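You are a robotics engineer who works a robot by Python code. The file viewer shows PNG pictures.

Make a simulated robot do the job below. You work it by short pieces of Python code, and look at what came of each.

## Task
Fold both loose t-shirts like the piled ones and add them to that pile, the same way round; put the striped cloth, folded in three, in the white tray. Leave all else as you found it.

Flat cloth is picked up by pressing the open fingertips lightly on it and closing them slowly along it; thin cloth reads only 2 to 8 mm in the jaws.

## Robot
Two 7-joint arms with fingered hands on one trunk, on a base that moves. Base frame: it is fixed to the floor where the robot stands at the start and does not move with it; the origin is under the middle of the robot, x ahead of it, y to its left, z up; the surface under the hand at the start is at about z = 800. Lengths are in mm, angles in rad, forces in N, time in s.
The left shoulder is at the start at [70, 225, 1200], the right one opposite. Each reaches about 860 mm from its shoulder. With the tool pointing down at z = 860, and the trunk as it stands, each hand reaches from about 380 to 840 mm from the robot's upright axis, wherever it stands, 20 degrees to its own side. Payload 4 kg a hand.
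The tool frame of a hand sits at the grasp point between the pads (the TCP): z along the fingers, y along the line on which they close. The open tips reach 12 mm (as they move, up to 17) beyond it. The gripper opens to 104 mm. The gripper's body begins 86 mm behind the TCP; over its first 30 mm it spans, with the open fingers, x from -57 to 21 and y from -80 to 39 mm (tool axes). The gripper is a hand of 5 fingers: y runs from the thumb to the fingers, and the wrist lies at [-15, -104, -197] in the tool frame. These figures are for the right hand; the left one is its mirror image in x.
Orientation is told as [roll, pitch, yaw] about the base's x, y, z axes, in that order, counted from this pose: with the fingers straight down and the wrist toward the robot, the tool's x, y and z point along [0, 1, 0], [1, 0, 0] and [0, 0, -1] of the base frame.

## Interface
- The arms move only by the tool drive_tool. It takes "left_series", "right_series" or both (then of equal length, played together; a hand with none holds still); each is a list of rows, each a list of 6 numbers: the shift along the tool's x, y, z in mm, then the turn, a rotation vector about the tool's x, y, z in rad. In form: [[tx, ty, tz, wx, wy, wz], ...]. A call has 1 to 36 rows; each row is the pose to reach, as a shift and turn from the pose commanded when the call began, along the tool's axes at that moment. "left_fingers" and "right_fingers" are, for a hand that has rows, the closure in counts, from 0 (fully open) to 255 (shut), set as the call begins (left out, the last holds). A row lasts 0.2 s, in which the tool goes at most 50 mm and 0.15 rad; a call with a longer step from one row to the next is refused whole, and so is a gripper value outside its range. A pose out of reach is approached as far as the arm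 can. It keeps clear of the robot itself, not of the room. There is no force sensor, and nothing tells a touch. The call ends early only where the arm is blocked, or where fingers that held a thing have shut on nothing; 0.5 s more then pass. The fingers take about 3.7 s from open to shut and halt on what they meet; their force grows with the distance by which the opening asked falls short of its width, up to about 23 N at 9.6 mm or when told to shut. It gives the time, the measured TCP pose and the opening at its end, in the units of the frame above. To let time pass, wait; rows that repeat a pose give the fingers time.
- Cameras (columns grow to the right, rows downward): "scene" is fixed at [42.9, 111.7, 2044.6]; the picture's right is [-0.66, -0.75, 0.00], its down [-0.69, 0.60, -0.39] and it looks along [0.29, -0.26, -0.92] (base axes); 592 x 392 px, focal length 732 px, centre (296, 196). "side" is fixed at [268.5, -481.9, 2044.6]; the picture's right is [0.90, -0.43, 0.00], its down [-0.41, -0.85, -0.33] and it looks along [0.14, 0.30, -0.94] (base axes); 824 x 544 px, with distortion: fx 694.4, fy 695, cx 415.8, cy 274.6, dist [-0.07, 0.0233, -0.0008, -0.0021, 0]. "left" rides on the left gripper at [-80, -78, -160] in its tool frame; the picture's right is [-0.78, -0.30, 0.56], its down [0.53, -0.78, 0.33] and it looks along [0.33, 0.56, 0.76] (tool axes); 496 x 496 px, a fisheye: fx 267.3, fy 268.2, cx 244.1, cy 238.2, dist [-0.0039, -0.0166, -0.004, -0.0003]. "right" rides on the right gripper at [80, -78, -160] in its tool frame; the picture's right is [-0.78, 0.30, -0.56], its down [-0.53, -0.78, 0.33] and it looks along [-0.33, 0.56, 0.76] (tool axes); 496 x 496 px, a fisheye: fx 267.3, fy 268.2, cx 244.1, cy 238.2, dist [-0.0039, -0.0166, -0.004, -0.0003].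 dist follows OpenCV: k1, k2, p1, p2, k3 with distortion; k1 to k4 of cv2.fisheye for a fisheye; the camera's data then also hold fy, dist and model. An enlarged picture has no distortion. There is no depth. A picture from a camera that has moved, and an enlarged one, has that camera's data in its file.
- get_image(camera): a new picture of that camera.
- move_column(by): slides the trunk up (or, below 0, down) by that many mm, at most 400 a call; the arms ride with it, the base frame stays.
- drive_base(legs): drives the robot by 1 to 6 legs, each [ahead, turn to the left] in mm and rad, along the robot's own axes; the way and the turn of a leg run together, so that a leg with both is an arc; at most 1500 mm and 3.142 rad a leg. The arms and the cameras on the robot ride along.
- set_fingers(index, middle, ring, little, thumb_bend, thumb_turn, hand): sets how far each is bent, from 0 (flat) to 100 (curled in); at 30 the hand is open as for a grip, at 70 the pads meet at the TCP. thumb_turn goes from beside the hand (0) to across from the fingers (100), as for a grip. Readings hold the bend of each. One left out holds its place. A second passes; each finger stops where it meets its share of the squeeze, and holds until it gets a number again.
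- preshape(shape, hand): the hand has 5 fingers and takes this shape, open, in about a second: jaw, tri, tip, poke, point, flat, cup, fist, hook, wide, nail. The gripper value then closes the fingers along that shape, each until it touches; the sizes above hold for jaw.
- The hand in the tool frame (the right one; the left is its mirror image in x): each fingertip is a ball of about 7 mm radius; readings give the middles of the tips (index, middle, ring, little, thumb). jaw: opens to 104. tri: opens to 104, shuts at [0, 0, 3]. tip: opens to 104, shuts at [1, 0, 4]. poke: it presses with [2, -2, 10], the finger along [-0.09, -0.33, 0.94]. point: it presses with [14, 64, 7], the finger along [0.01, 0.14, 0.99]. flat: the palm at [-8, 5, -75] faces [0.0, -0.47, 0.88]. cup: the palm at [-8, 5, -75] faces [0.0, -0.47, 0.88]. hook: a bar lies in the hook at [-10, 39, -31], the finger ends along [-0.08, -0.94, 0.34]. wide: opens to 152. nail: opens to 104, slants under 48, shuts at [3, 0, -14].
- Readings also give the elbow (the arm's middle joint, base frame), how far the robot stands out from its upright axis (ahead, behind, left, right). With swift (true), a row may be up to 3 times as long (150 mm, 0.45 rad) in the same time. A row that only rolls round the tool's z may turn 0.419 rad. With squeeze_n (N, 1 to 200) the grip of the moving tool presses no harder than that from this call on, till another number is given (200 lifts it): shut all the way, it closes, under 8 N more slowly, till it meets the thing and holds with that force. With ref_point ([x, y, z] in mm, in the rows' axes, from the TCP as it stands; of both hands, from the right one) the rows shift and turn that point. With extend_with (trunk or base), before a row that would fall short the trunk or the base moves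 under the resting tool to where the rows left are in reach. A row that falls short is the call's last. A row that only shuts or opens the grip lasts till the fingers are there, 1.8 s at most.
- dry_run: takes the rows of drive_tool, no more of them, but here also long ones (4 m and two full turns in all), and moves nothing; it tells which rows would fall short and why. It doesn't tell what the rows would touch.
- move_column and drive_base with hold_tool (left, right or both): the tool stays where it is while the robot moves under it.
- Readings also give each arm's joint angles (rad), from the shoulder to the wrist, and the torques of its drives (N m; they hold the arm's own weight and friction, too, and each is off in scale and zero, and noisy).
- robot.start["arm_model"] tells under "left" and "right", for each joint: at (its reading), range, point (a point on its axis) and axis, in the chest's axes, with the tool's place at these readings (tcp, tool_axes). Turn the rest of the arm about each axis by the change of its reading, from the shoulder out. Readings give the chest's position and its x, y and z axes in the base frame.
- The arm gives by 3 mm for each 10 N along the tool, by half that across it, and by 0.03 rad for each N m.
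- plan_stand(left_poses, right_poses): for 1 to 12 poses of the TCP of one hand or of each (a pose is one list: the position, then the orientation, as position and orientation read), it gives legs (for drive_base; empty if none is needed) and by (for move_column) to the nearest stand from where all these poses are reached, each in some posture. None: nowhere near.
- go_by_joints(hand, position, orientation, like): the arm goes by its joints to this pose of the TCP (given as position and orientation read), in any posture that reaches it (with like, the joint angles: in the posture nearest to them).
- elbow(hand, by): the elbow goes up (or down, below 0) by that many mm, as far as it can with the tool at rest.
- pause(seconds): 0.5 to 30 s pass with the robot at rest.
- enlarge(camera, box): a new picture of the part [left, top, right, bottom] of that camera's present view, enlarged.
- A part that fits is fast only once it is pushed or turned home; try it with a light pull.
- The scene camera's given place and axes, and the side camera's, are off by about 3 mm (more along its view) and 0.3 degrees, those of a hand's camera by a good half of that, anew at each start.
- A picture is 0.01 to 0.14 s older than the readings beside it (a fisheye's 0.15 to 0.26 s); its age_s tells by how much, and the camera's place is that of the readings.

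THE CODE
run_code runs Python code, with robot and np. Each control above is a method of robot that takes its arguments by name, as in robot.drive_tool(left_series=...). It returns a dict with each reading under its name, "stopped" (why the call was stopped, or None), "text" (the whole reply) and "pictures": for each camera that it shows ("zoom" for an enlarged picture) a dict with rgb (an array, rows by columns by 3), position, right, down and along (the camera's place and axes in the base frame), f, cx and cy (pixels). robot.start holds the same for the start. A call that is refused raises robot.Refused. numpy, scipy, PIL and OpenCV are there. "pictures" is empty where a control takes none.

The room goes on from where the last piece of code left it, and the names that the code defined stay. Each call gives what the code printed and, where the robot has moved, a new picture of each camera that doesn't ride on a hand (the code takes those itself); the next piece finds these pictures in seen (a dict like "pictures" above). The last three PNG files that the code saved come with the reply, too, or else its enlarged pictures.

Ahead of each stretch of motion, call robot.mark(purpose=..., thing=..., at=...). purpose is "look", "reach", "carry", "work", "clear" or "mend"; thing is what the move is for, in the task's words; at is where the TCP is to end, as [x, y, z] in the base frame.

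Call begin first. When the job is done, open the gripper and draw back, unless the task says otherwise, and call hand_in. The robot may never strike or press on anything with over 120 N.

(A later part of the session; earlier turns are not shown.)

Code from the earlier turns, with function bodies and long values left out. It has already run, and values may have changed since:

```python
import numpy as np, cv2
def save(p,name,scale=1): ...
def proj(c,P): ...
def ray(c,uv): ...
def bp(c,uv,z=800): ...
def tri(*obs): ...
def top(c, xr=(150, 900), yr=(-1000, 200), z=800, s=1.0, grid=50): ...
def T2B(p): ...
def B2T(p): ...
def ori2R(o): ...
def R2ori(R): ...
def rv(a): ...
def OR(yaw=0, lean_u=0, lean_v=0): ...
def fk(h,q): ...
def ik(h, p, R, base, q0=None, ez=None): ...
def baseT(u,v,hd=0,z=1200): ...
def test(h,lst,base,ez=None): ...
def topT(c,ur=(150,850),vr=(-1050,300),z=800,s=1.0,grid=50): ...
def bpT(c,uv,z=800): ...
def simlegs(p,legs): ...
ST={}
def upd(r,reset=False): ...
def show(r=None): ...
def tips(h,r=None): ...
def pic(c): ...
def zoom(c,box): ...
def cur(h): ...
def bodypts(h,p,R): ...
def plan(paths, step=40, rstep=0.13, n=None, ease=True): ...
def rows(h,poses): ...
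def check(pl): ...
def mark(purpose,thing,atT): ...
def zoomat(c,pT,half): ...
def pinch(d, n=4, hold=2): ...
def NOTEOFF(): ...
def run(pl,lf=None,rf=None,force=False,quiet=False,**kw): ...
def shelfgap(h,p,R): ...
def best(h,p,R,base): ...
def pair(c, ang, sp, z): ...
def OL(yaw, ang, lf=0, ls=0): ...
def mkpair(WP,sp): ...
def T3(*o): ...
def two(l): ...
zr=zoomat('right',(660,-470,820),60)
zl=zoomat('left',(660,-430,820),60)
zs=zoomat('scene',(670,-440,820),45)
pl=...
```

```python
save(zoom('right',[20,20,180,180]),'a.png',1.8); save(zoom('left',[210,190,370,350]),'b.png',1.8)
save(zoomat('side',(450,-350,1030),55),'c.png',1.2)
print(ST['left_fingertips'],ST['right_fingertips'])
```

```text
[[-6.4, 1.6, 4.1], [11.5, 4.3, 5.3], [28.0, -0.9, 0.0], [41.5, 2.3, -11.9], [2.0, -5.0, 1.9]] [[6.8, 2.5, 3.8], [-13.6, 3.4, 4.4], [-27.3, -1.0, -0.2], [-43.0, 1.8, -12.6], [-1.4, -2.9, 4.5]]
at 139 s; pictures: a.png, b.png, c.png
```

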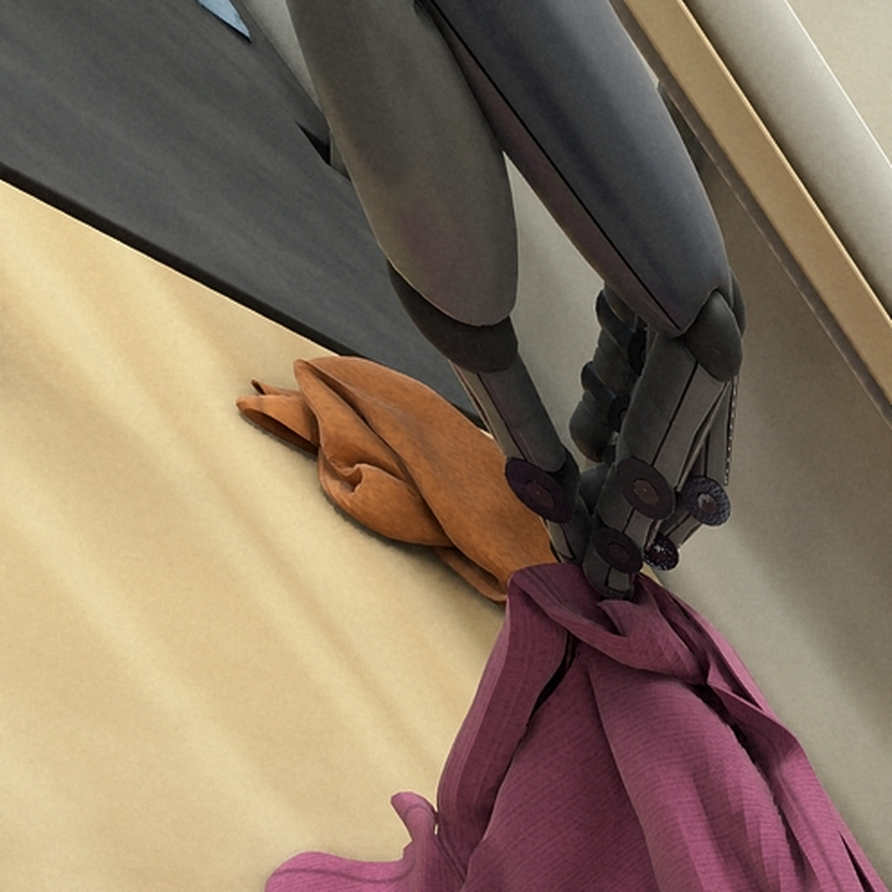

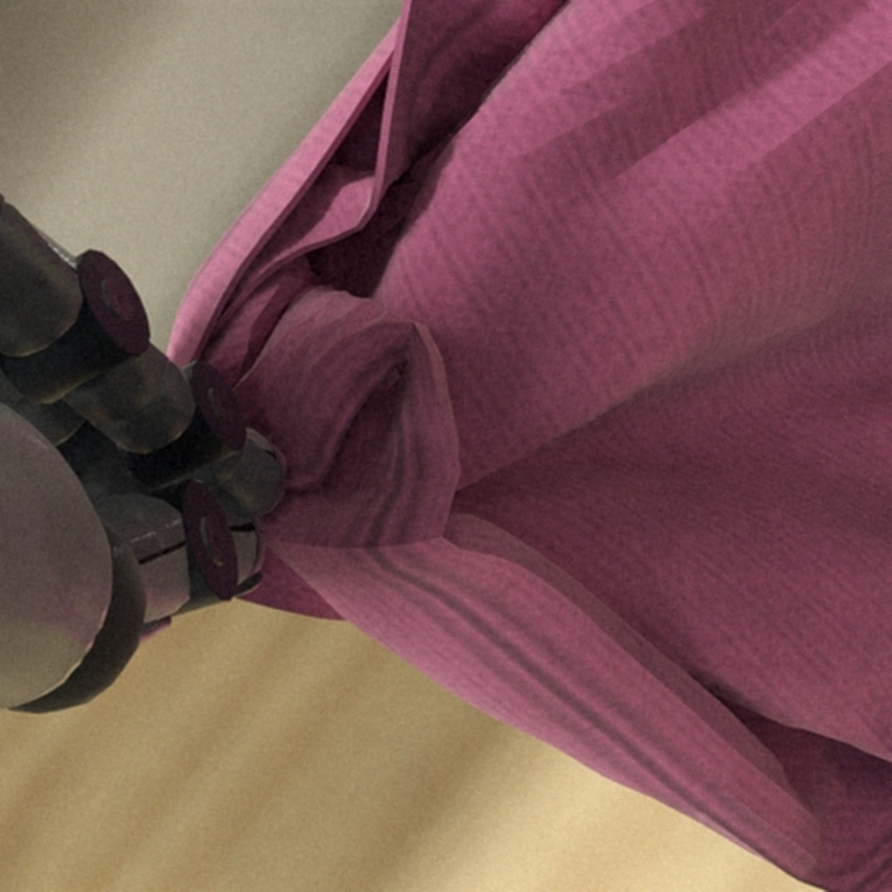

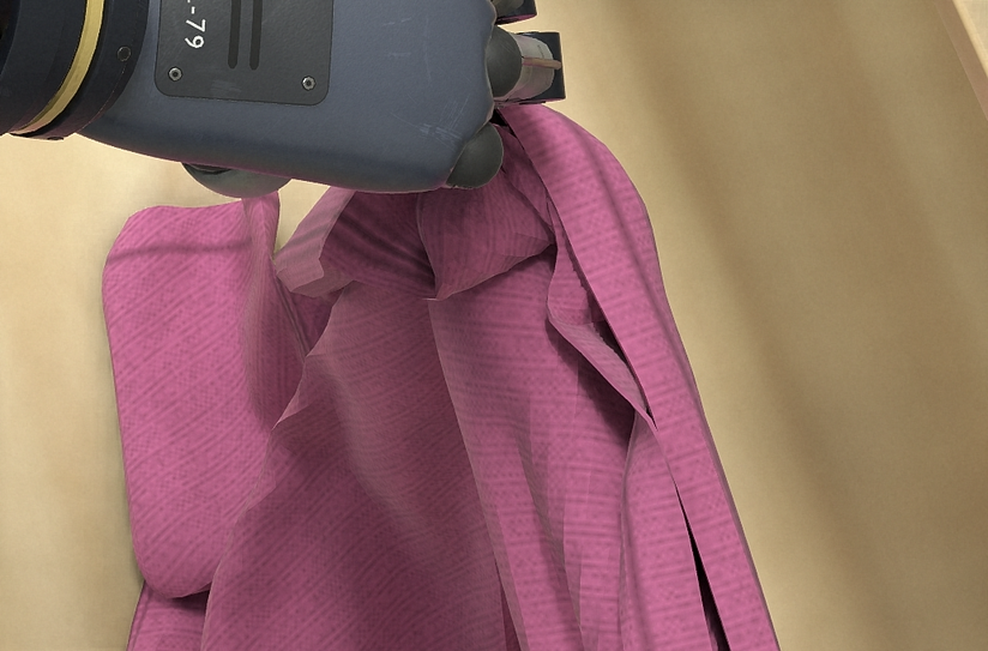

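```python
pl=plan({'left':[((520,-265,930),OR(-28,12,0)),((570,-235,825),OR(-30,5,0))],
         'right':[((520,-505,950),OR(25,15,0)),((590,-478,860),OR(25,10,0))]},step=35)
if check(pl):
    run(pl,quiet=True)
    pl=plan({'left':[((570,-233,829),None),((565,-215,885),OR(-45,5,0))]},step=15)
    pl['left']=[cur('left')]*3+pl['left']
    run(pl,lf=150)
    zl=zoomat('left',(570,-260,815),100); zd=zoomat('side',(540,-280,815),70)
    save(zl,'a.png',1.7); save(zd,'b.png',1.2); save(zoomat('right',(570,-260,815),60),'c.png',1.5)
```

```text
left 9 rows; shelf gap 55
right 9 rows; shelf gap 54
hand gap 111
every row is in reach
t 143.9 stopped None base [ -71. -387.] -0.015 chest z 1200.9
left [ 564.3 -215.2  884.7] dev [-0.7 -0.2 -0.3] w 41.9 el [ 254.   53. 1176.] q [ 1.49  0.78 -1.84  1.49  1.51 -0.53 -0.05]
right [ 590.3 -478.3  860. ] dev [ 0.3 -0.3  0. ] w 0.0 el [ 232. -733. 1001.] q [ 0.83  0.41 -0.92  1.46  0.52 -0.99  0.36]
at 144 s; pictures: scene, side, a.png, b.png, c.png
```

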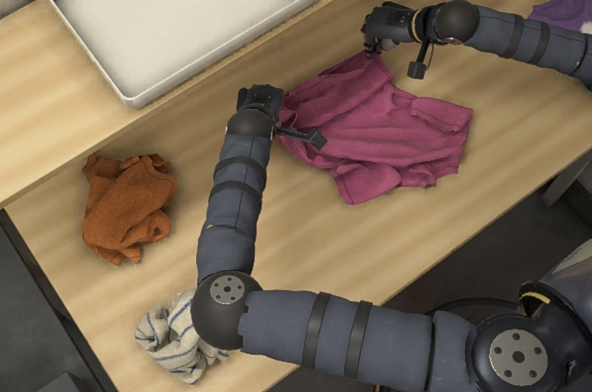

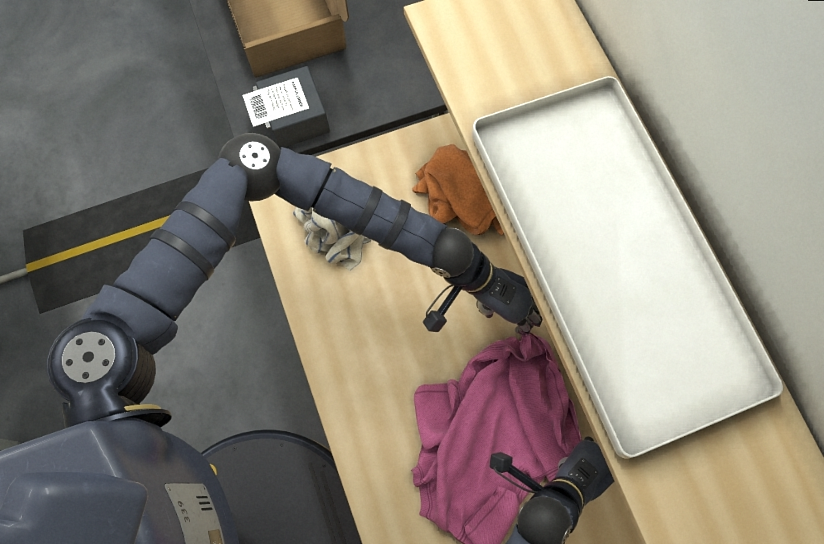

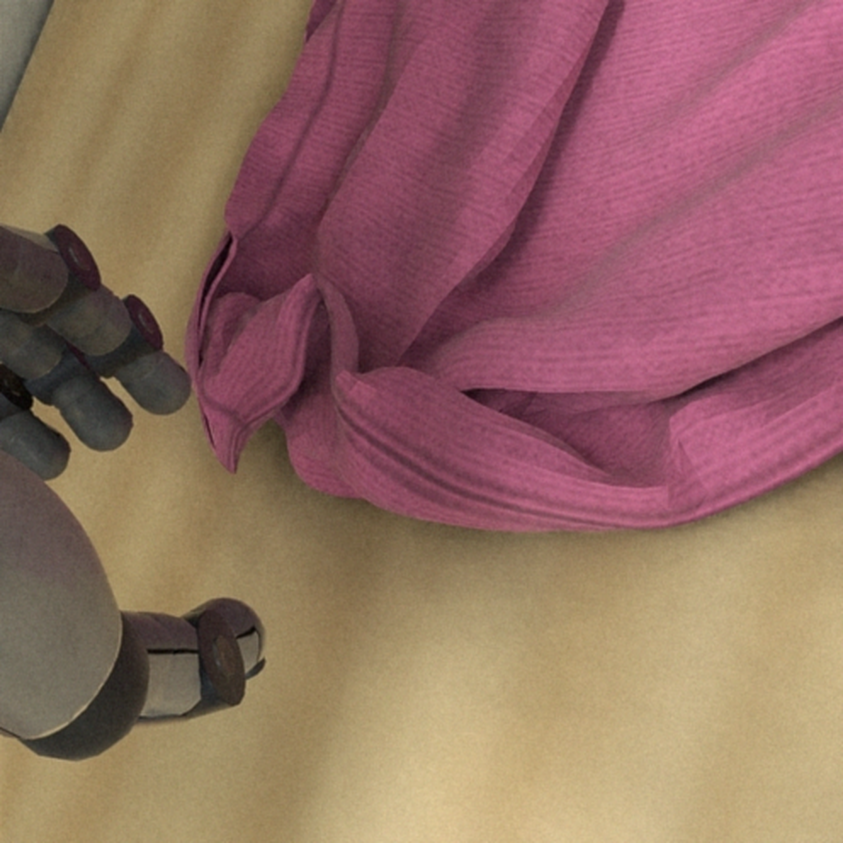

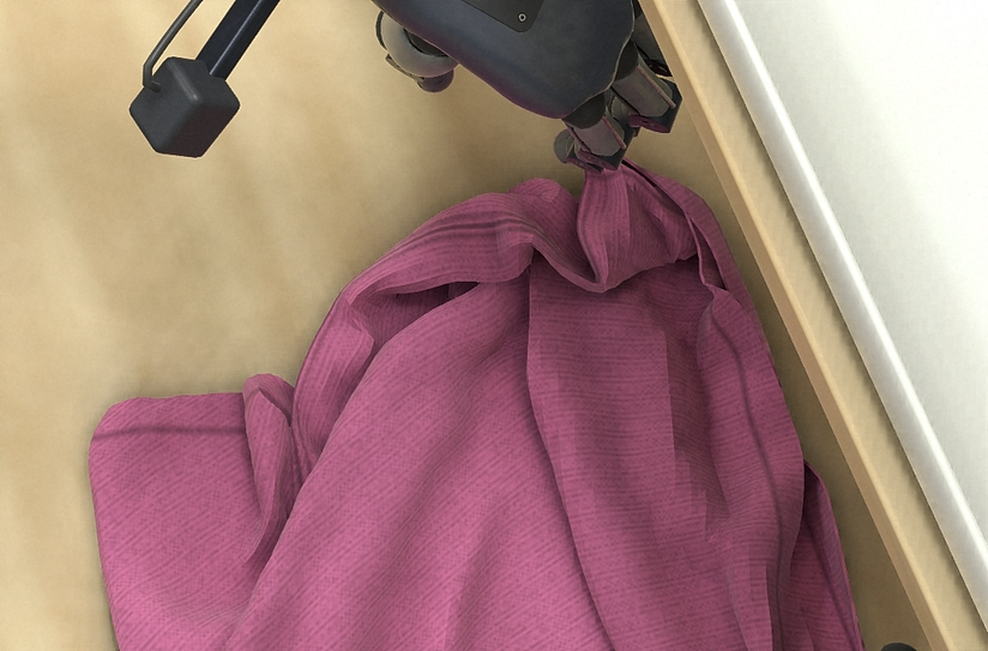

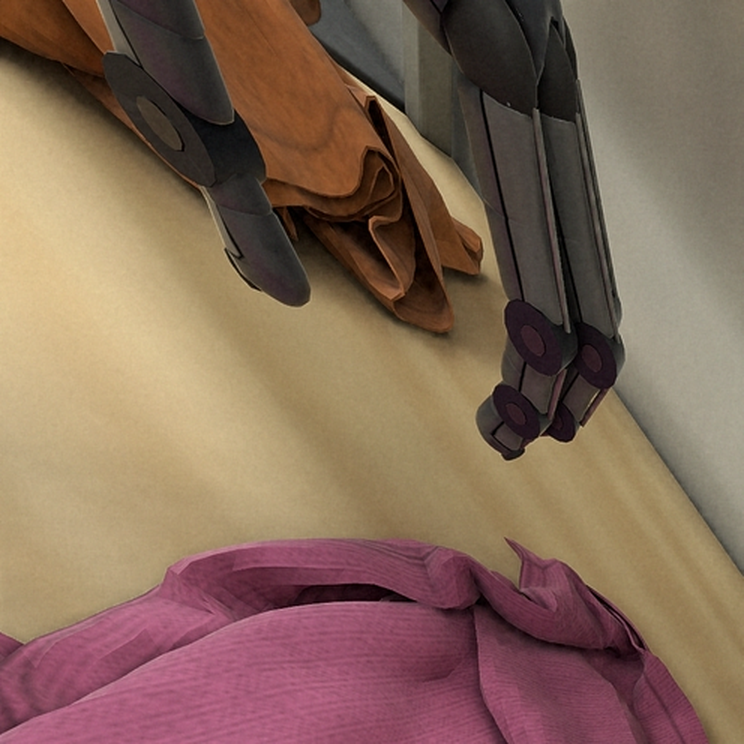

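```python
zr=zoomat('right',(570,-260,815),60)
print('tip',T3((zl,(235,472),1.7),(zr,(506,539),1.5)))
print('kink',T3((zl,(312,275),1.7),(zd,(603,288),1.2)))
print('bump',T3((zl,(300,470),1.7),(zd,(545,182),1.2)))
save(np.hstack([topT(c,(500,640),(-320,-180),822,3) for c in (zl,zd)]),'a.png')
```

```text
tip (array([ 591.8, -229.5,  826.6]), [2.4, 2.4])
kink (array([ 580.5, -285.3,  840.8]), [1.0, 1.0])
bump (array([ 580.5, -236. ,  818.2]), [0.1, 0.1])
at 144 s; pictures: a.png
```

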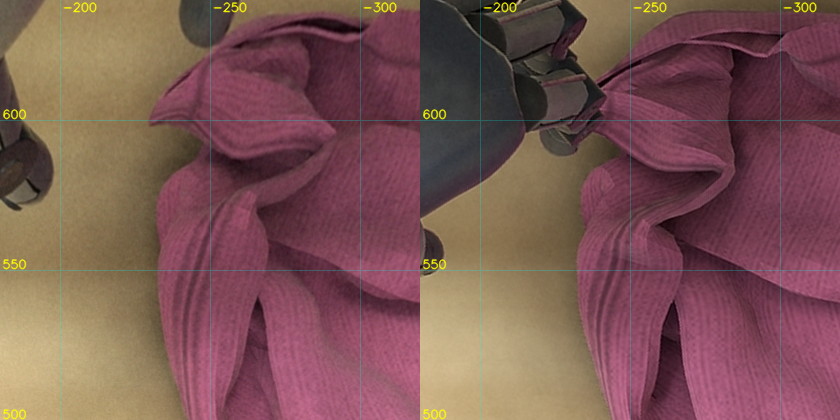

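```python
pl=plan({'left':[((603,-240,862),OR(-5,0,0)),((603,-240,824),OR(-3,0,0))]},step=20)
check(pl); run(pl,lf=186,quiet=True)
save(zoom('left',[170,170,370,370]),'a.png',1.3)
pinch({'left':(0,0,0)},n=3,hold=2)
pl=plan({'left':[((570,-235,900),OR(-10,15,0)),((450,-270,1040),OR(-15,18,0))],
         'right':[((565,-500,920),OR(22,18,0)),((450,-560,1040),OR(15,18,0))]},step=30)
if check(pl):
    run(pl)
    save(pic('left'),'b.png',1.7); save(pic('right'),'c.png',1.7)
```

```text
left 9 rows; shelf gap 42
every row is in reach
t 149.2 stopped None base [ -71. -387.] -0.015 chest z 1199.3
left [ 602.1 -240.6  823. ] dev [-0.9 -0.6 -1. ] w 0.0 el [ 295.  -18. 1139.] q [ 1.38  0.52 -1.84  1.33  0.86 -0.81  1.17]
right [ 590.4 -478.2  860. ] dev [ 0.4 -0.2  0. ] w 0.0 el [ 232. -733.  999.] q [ 0.83  0.41 -0.92  1.47  0.52 -1.    0.36]
left 11 rows; shelf gap 47
right 11 rows; shelf gap 45
hand gap 84
every row is in reach
t 151.8 stopped None base [ -71. -387.] -0.015 chest z 1199.9
left [ 448.7 -270.  1038.9] dev [-1.3 -0.  -1.1] w 0.0 el [ 234.   75. 1223.] q [ 1.68  0.87 -1.71  2.3   0.64 -1.25  1.35]
right [ 448.8 -560.  1040. ] dev [-1.2 -0.   0. ] w 0.0 el [ 175. -839. 1039.] q [ 0.78  0.79 -0.65  2.31  0.57 -1.49  0.69]
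at 152 s; pictures: scene, side, a.png, b.png, c.png
```

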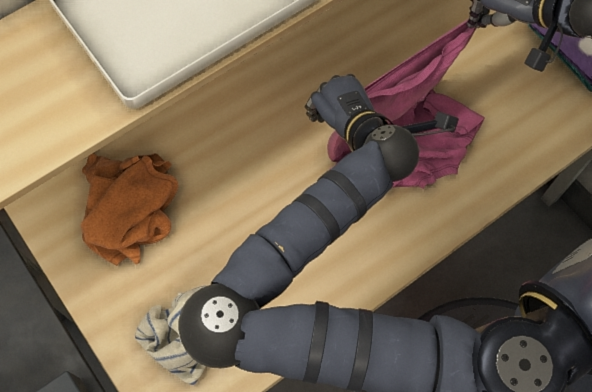

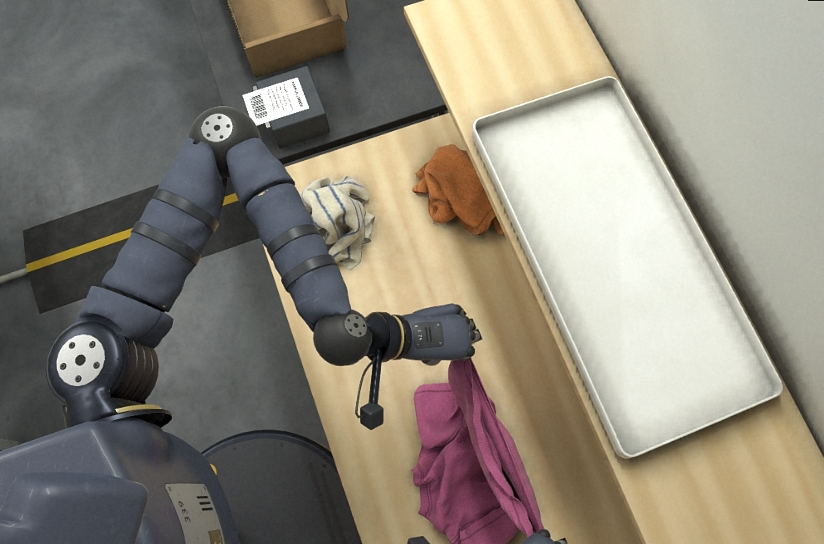

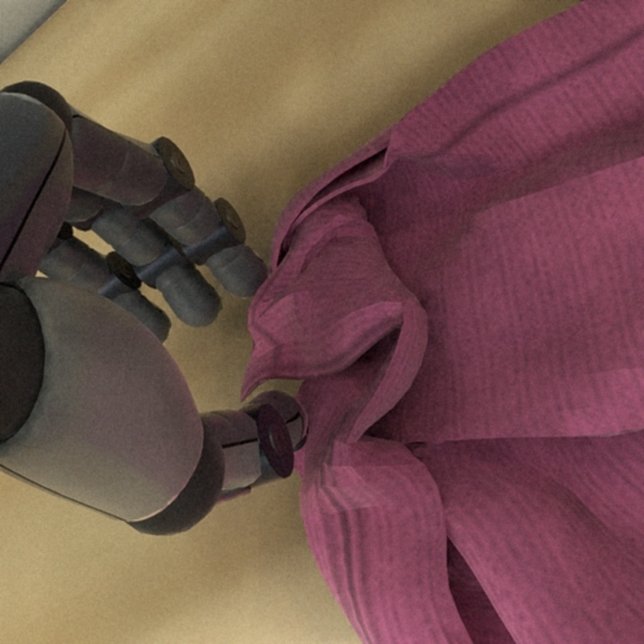

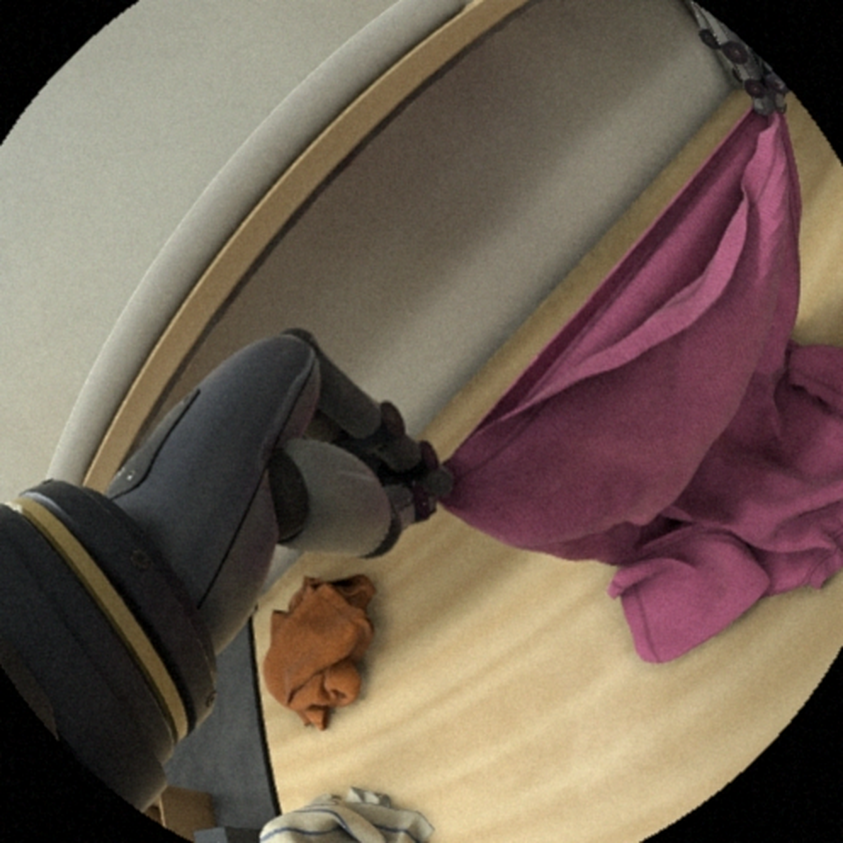

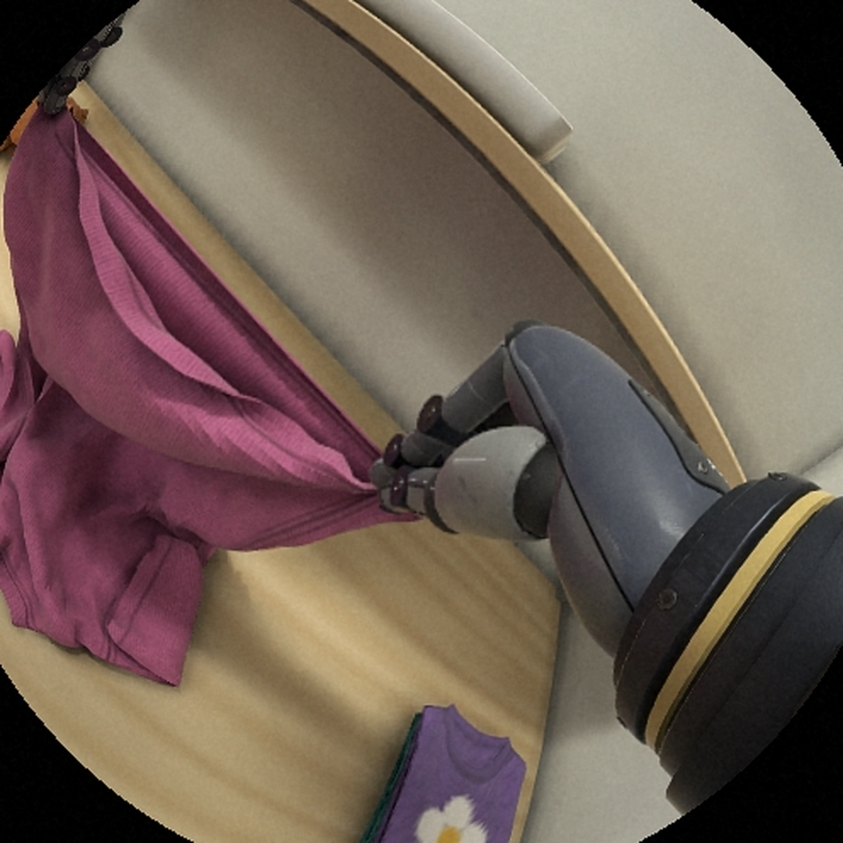

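```python
pl=plan(two([(345,-405,1080,290,-32,32,-2,0)]),step=30)
if check(pl):
    run(pl,quiet=True)
    r=upd(robot.drive_base(legs=[[-195,0]]),True); show()
    save(pic('left'),'b.png',1.7); save(pic('right'),'c.png',1.7)
    save(zoomat('scene',(170,-410,850),110),'a.png',1.7)
```

```text
left 6 rows; shelf gap 62
right 6 rows; shelf gap 62
hand gap 128
every row is in reach
t 155.9 stopped None base [-266. -387.] -0.013 chest z 1199.5
left [ 150.9 -258.1 1078.9] dev [0. 0. 0.] w 0.0 el [  -7.  110. 1258.] q [ 1.89  1.02 -1.6   2.37  1.41 -1.19  0.89]
right [ 150.8 -547.4 1078.9] dev [0. 0. 0.] w 0.0 el [   2. -848. 1087.] q [ 0.99  0.83 -0.56  2.35  1.26 -1.75  0.62]
at 157 s; pictures: scene, side, b.png, c.png, a.png
```

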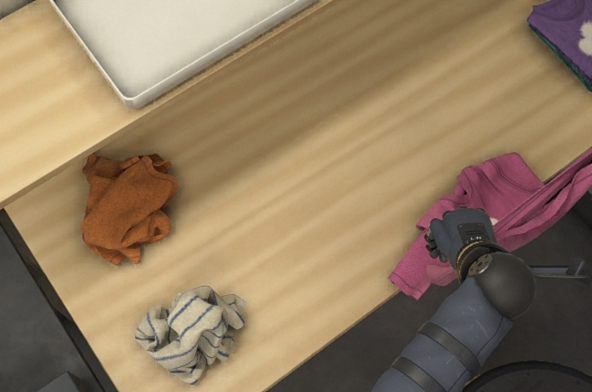

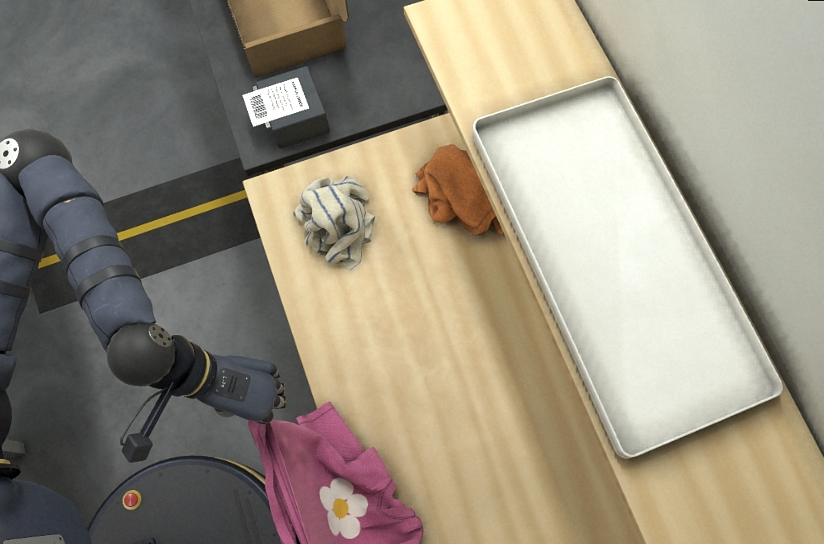

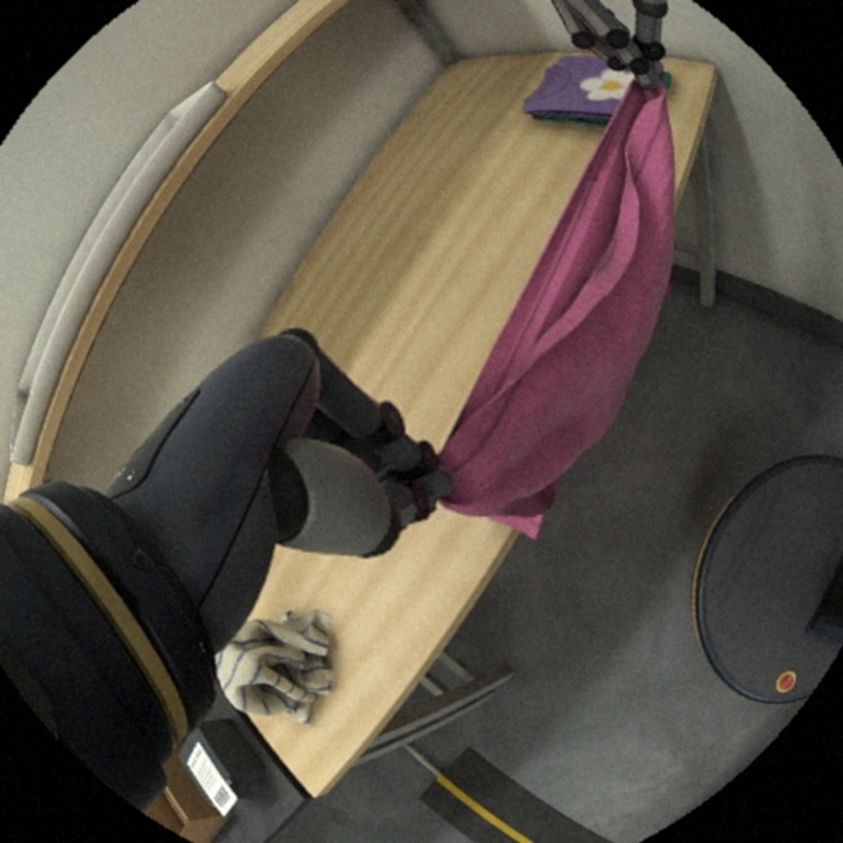

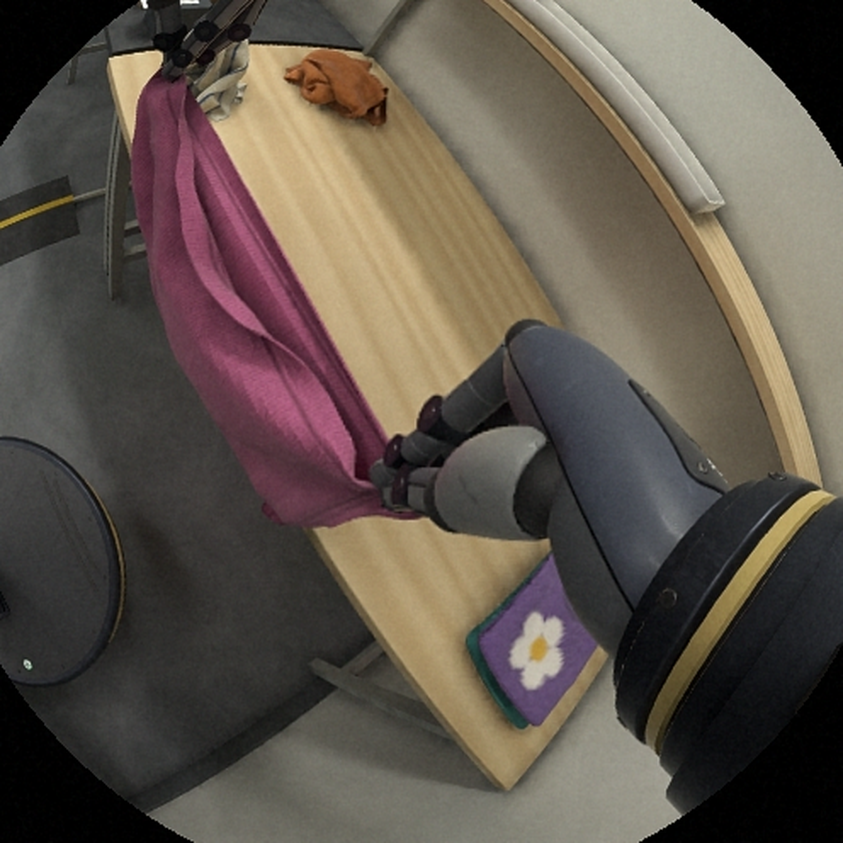

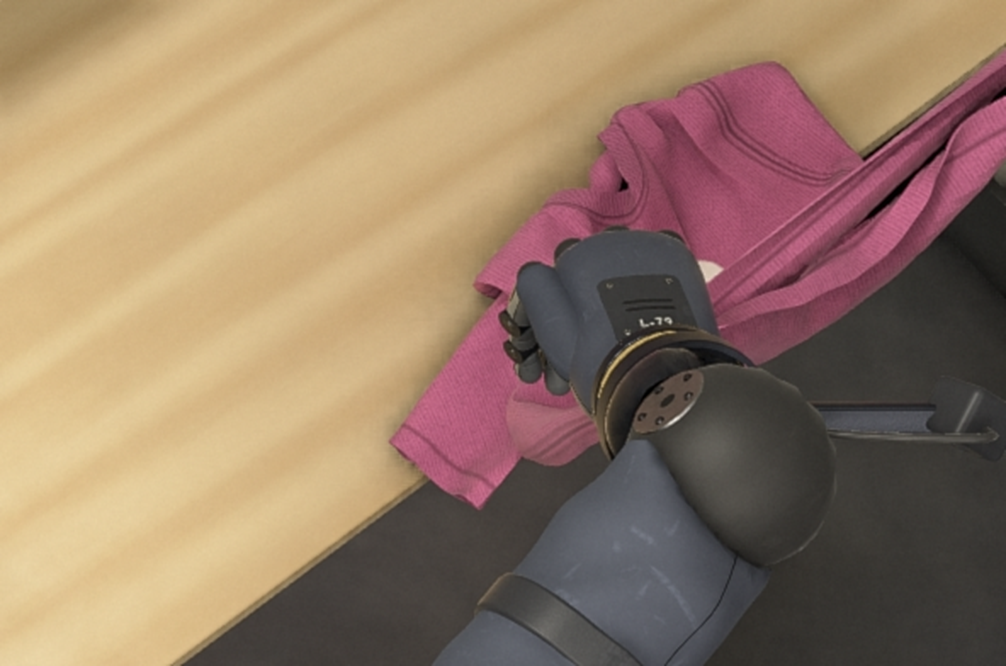

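```python
pl=plan(two([(105,-403,960,292,-32,32,-2,0),(100,-403,860,292,-30,30,0,0)]),step=40)
if check(pl):
    run(pl)
    robot.pause(seconds=1.0)
    save(pic('left'),'b.png',1.7); save(pic('right'),'c.png',1.7)
    save(zoomat('scene',(120,-410,700),110),'a.png',1.7)
```

```text
left 8 rows; shelf gap 339
right 8 rows; shelf gap 339
hand gap 175
left hand would fall short: row 3, 4, 5, 6 (row 3: joint 4 at its end (1 is at the shoulder); short by 12.0 mm and 0.0 rad; another posture of the arm reaches the last pose; with extend_with the robot looks for a place from which the rows are in reach)
right hand would fall short: row 4, 5 (row 4: joint 4 at its end (1 is at the shoulder); short by 34.0 mm and 0.0 rad; another posture of the arm reaches the last pose; with extend_with the robot looks for a place from which the rows are in reach)
at 158 s; pictures: scene, side
```

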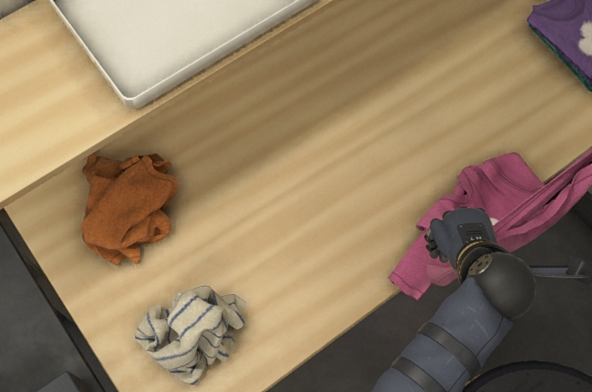

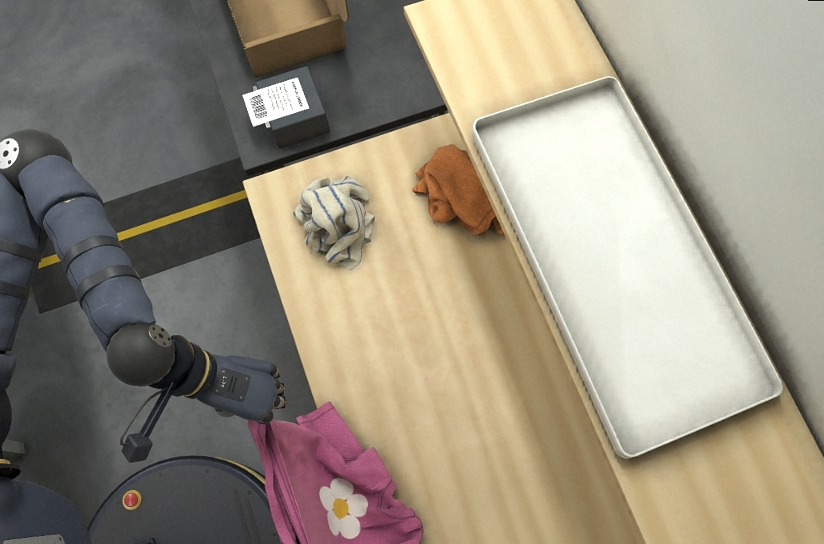

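```python
pl=plan(two([(148,-403,980,292,-32,32,-2,0),(110,-403,850,292,-30,30,0,0)]),step=40)
if check(pl):
    run(pl)
    save(pic('left'),'b.png',1.7); save(pic('right'),'c.png',1.7)
    save(zoomat('scene',(120,-410,700),110),'a.png',1.7)
```

```text
left 8 rows; shelf gap 331
right 8 rows; shelf gap 331
hand gap 175
every row is in reach
t 159.6 stopped None base [-266. -387.] -0.013 chest z 1198.8
left [ 108.6 -256.9  850.7] dev [-1.4  0.1  0.7] w 0.0 el [  -2.  105. 1137.] q [ 1.28  1.   -1.92  2.41  0.37 -1.03  1.26]
right [ 109.3 -548.8  850.4] dev [-0.7  0.2  0.4] w 0.0 el [-136. -876. 1014.] q [ 0.27  0.98 -0.77  2.4   0.53 -1.17  0.58]
at 161 s; pictures: scene, side, b.png, c.png, a.png
```

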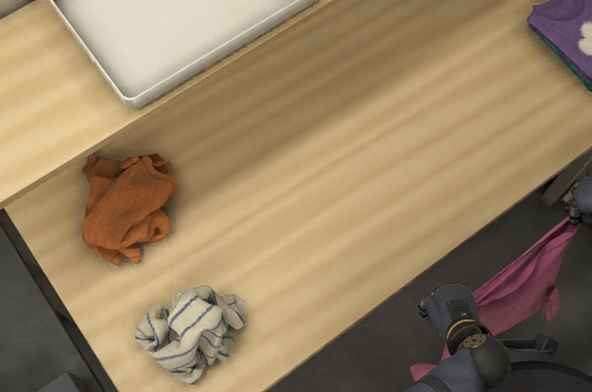

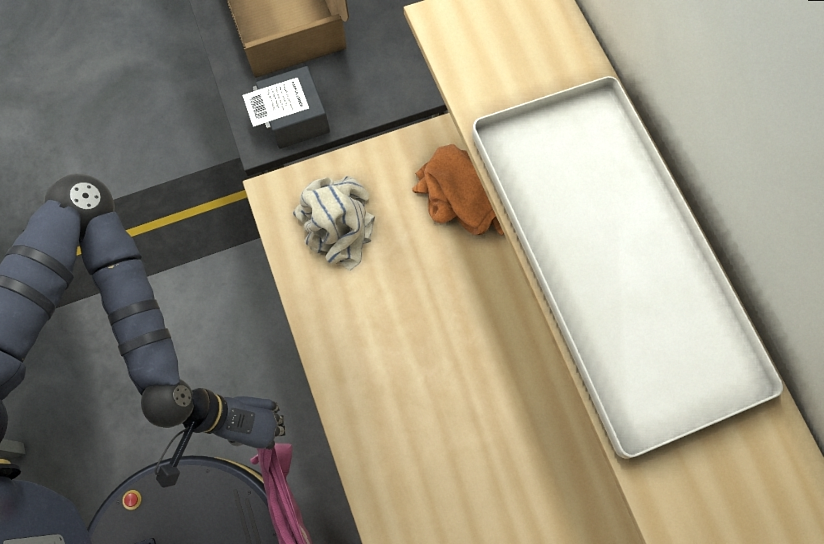

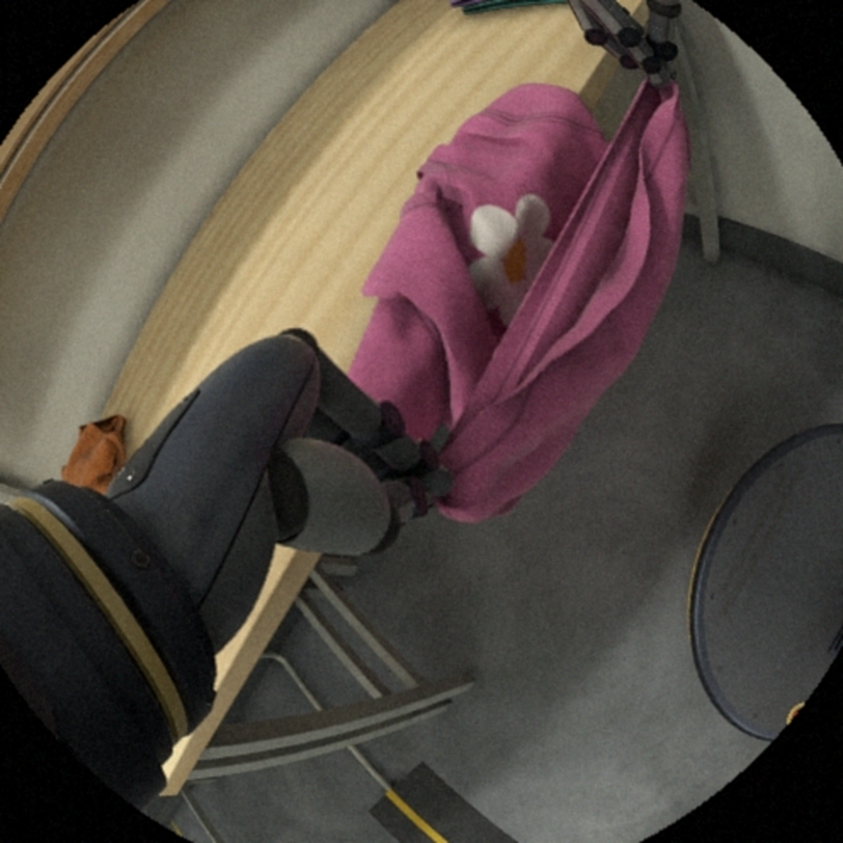

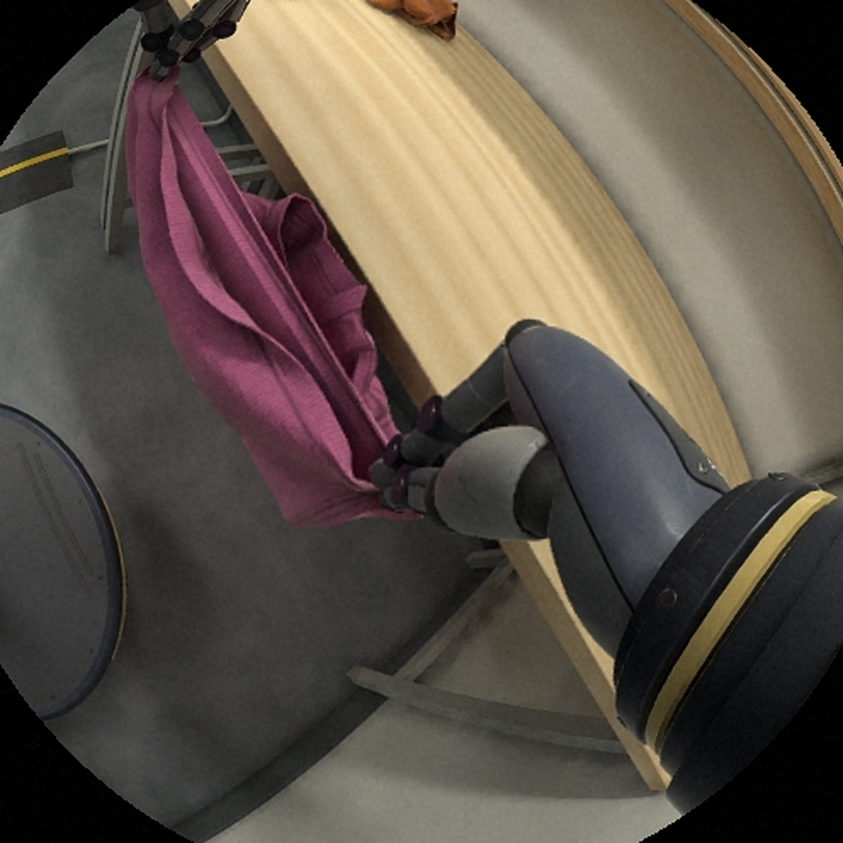

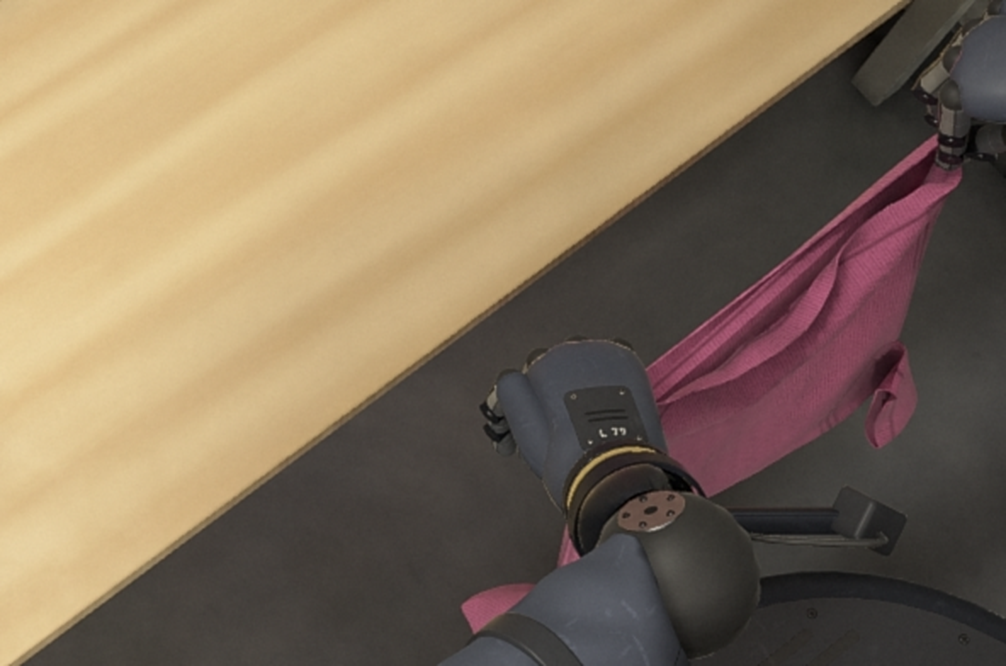

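```python
upd(robot.pause(seconds=1.5))
save(pic('left'),'b.png',1.7); save(pic('right'),'c.png',1.7)
save(zoomat('scene',(120,-410,700),110),'a.png',1.7)
```

```text
at 165 s; pictures: scene, side, b.png, c.png, a.png
```

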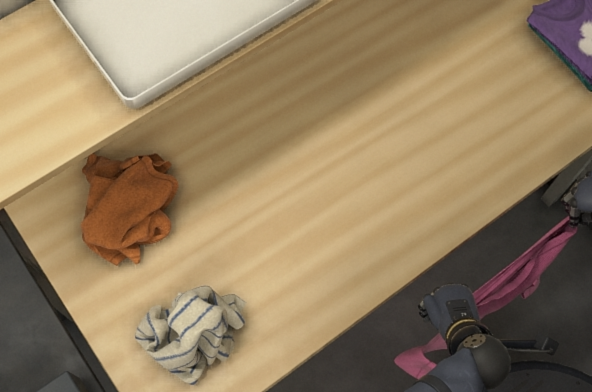

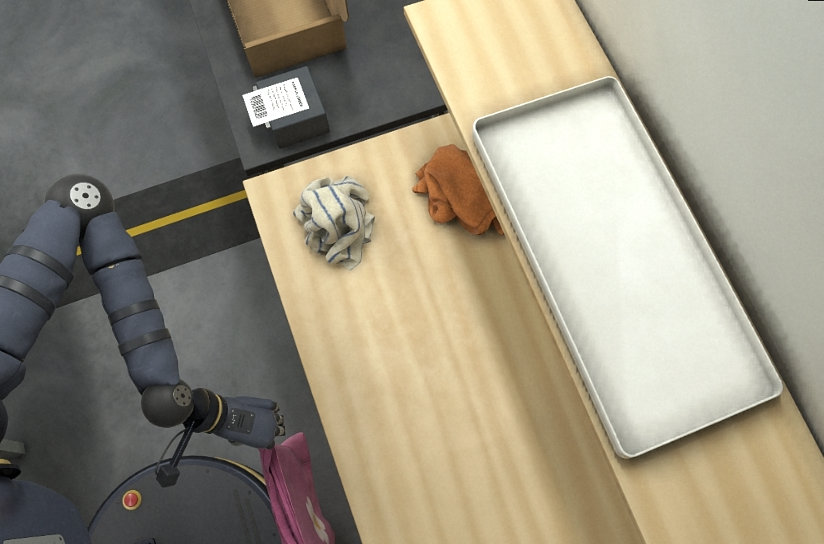

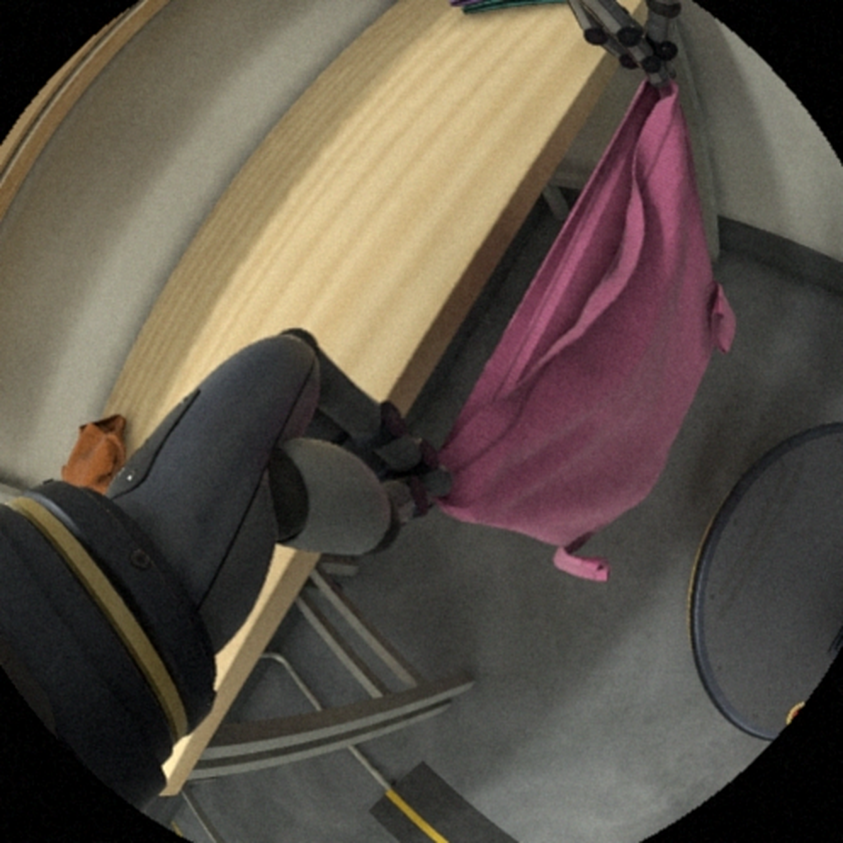

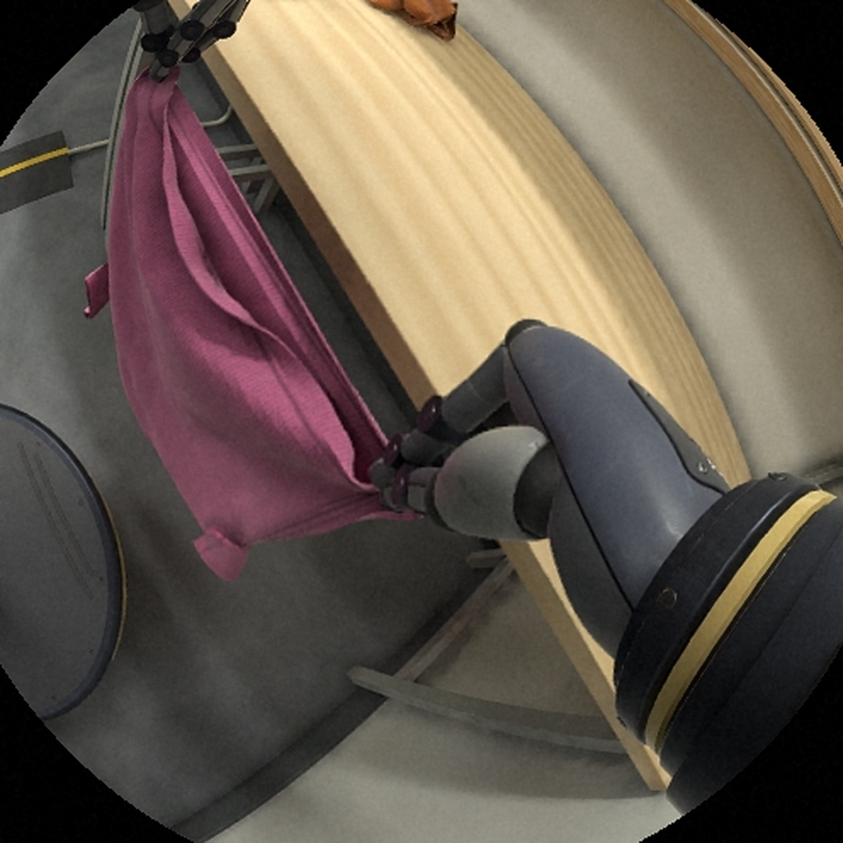

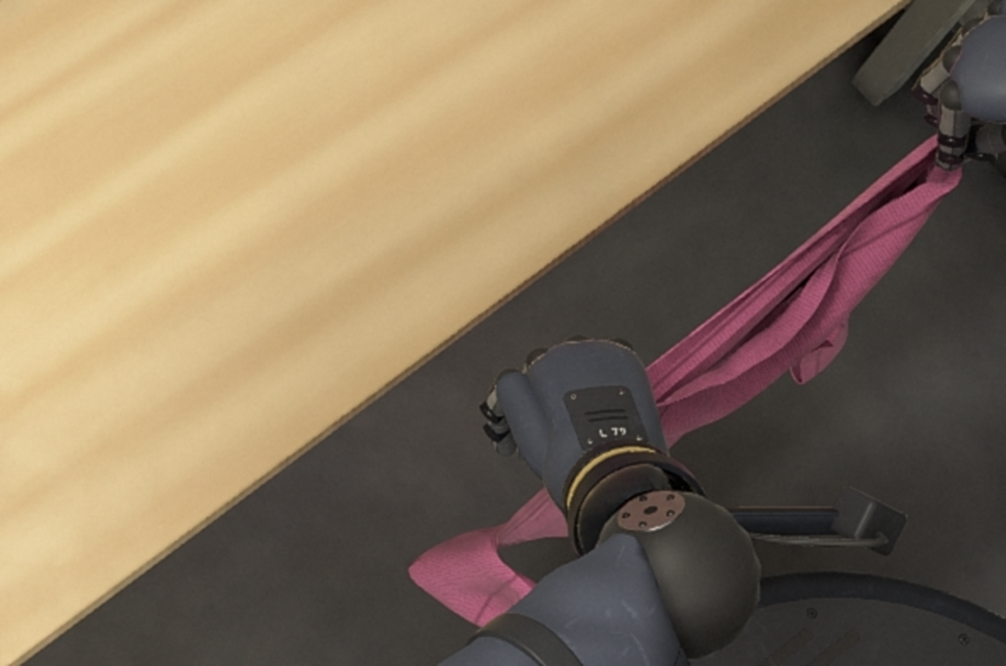

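```python
mark('mend','pink t-shirt',(665,-250,824))
pl=plan(two([(200,-398,865,296,-25,25,5,0),(290,-398,865,298,-20,20,10,0)]),step=25)
if check(pl):
    run(pl,quiet=True)
    r=upd(robot.drive_base(legs=[[200,0]]),True); show()
    pl=plan(two([(580,-398,850,298,-20,20,15,0),(665,-398,826,298,-20,20,20,0)]),step=25)
    if check(pl):
        run(pl)
        save(topT(zoomat('scene',(450,-400,810),150),(170,750),(-720,-100),806,1.6),'a.png')
        save(pic('right'),'c.png',1.7)
```

```text
left 9 rows; shelf gap 283
right 9 rows; shelf gap 283
hand gap 145
every row is in reach
t 169.7 stopped None base [ -65. -385.] -0.016 chest z 1200.0
left [ 491.5 -252.8  866.1] dev [0. 0. 0.] w 0.0 el [ 244.   65. 1143.] q [ 1.34  0.84 -1.8   1.97  0.43 -0.9   1.26]
right [ 491.9 -551.   866. ] dev [0. 0. 0.] w 0.0 el [ 149. -813.  980.] q [ 0.53  0.69 -0.75  1.95  0.44 -1.12  0.51]
left 9 rows; shelf gap 65
right 9 rows; shelf gap 65
hand gap 145
every row is in reach
t 172.0 stopped None base [ -65. -385.] -0.016 chest z 1199.9
left [ 665.8 -249.   825.4] dev [ 0.8  0.  -0.6] w 0.0 el [ 294.  -17. 1108.] q [ 1.26  0.53 -1.77  1.23  0.34 -0.48  1.2 ]
right [ 665.5 -546.6  824.7] dev [ 0.5  0.4 -1.3] w 0.0 el [ 230. -728.  987.] q [ 0.77  0.39 -0.8   1.19  0.45 -0.65  0.24]
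at 172 s; pictures: scene, side, a.png, c.png
```

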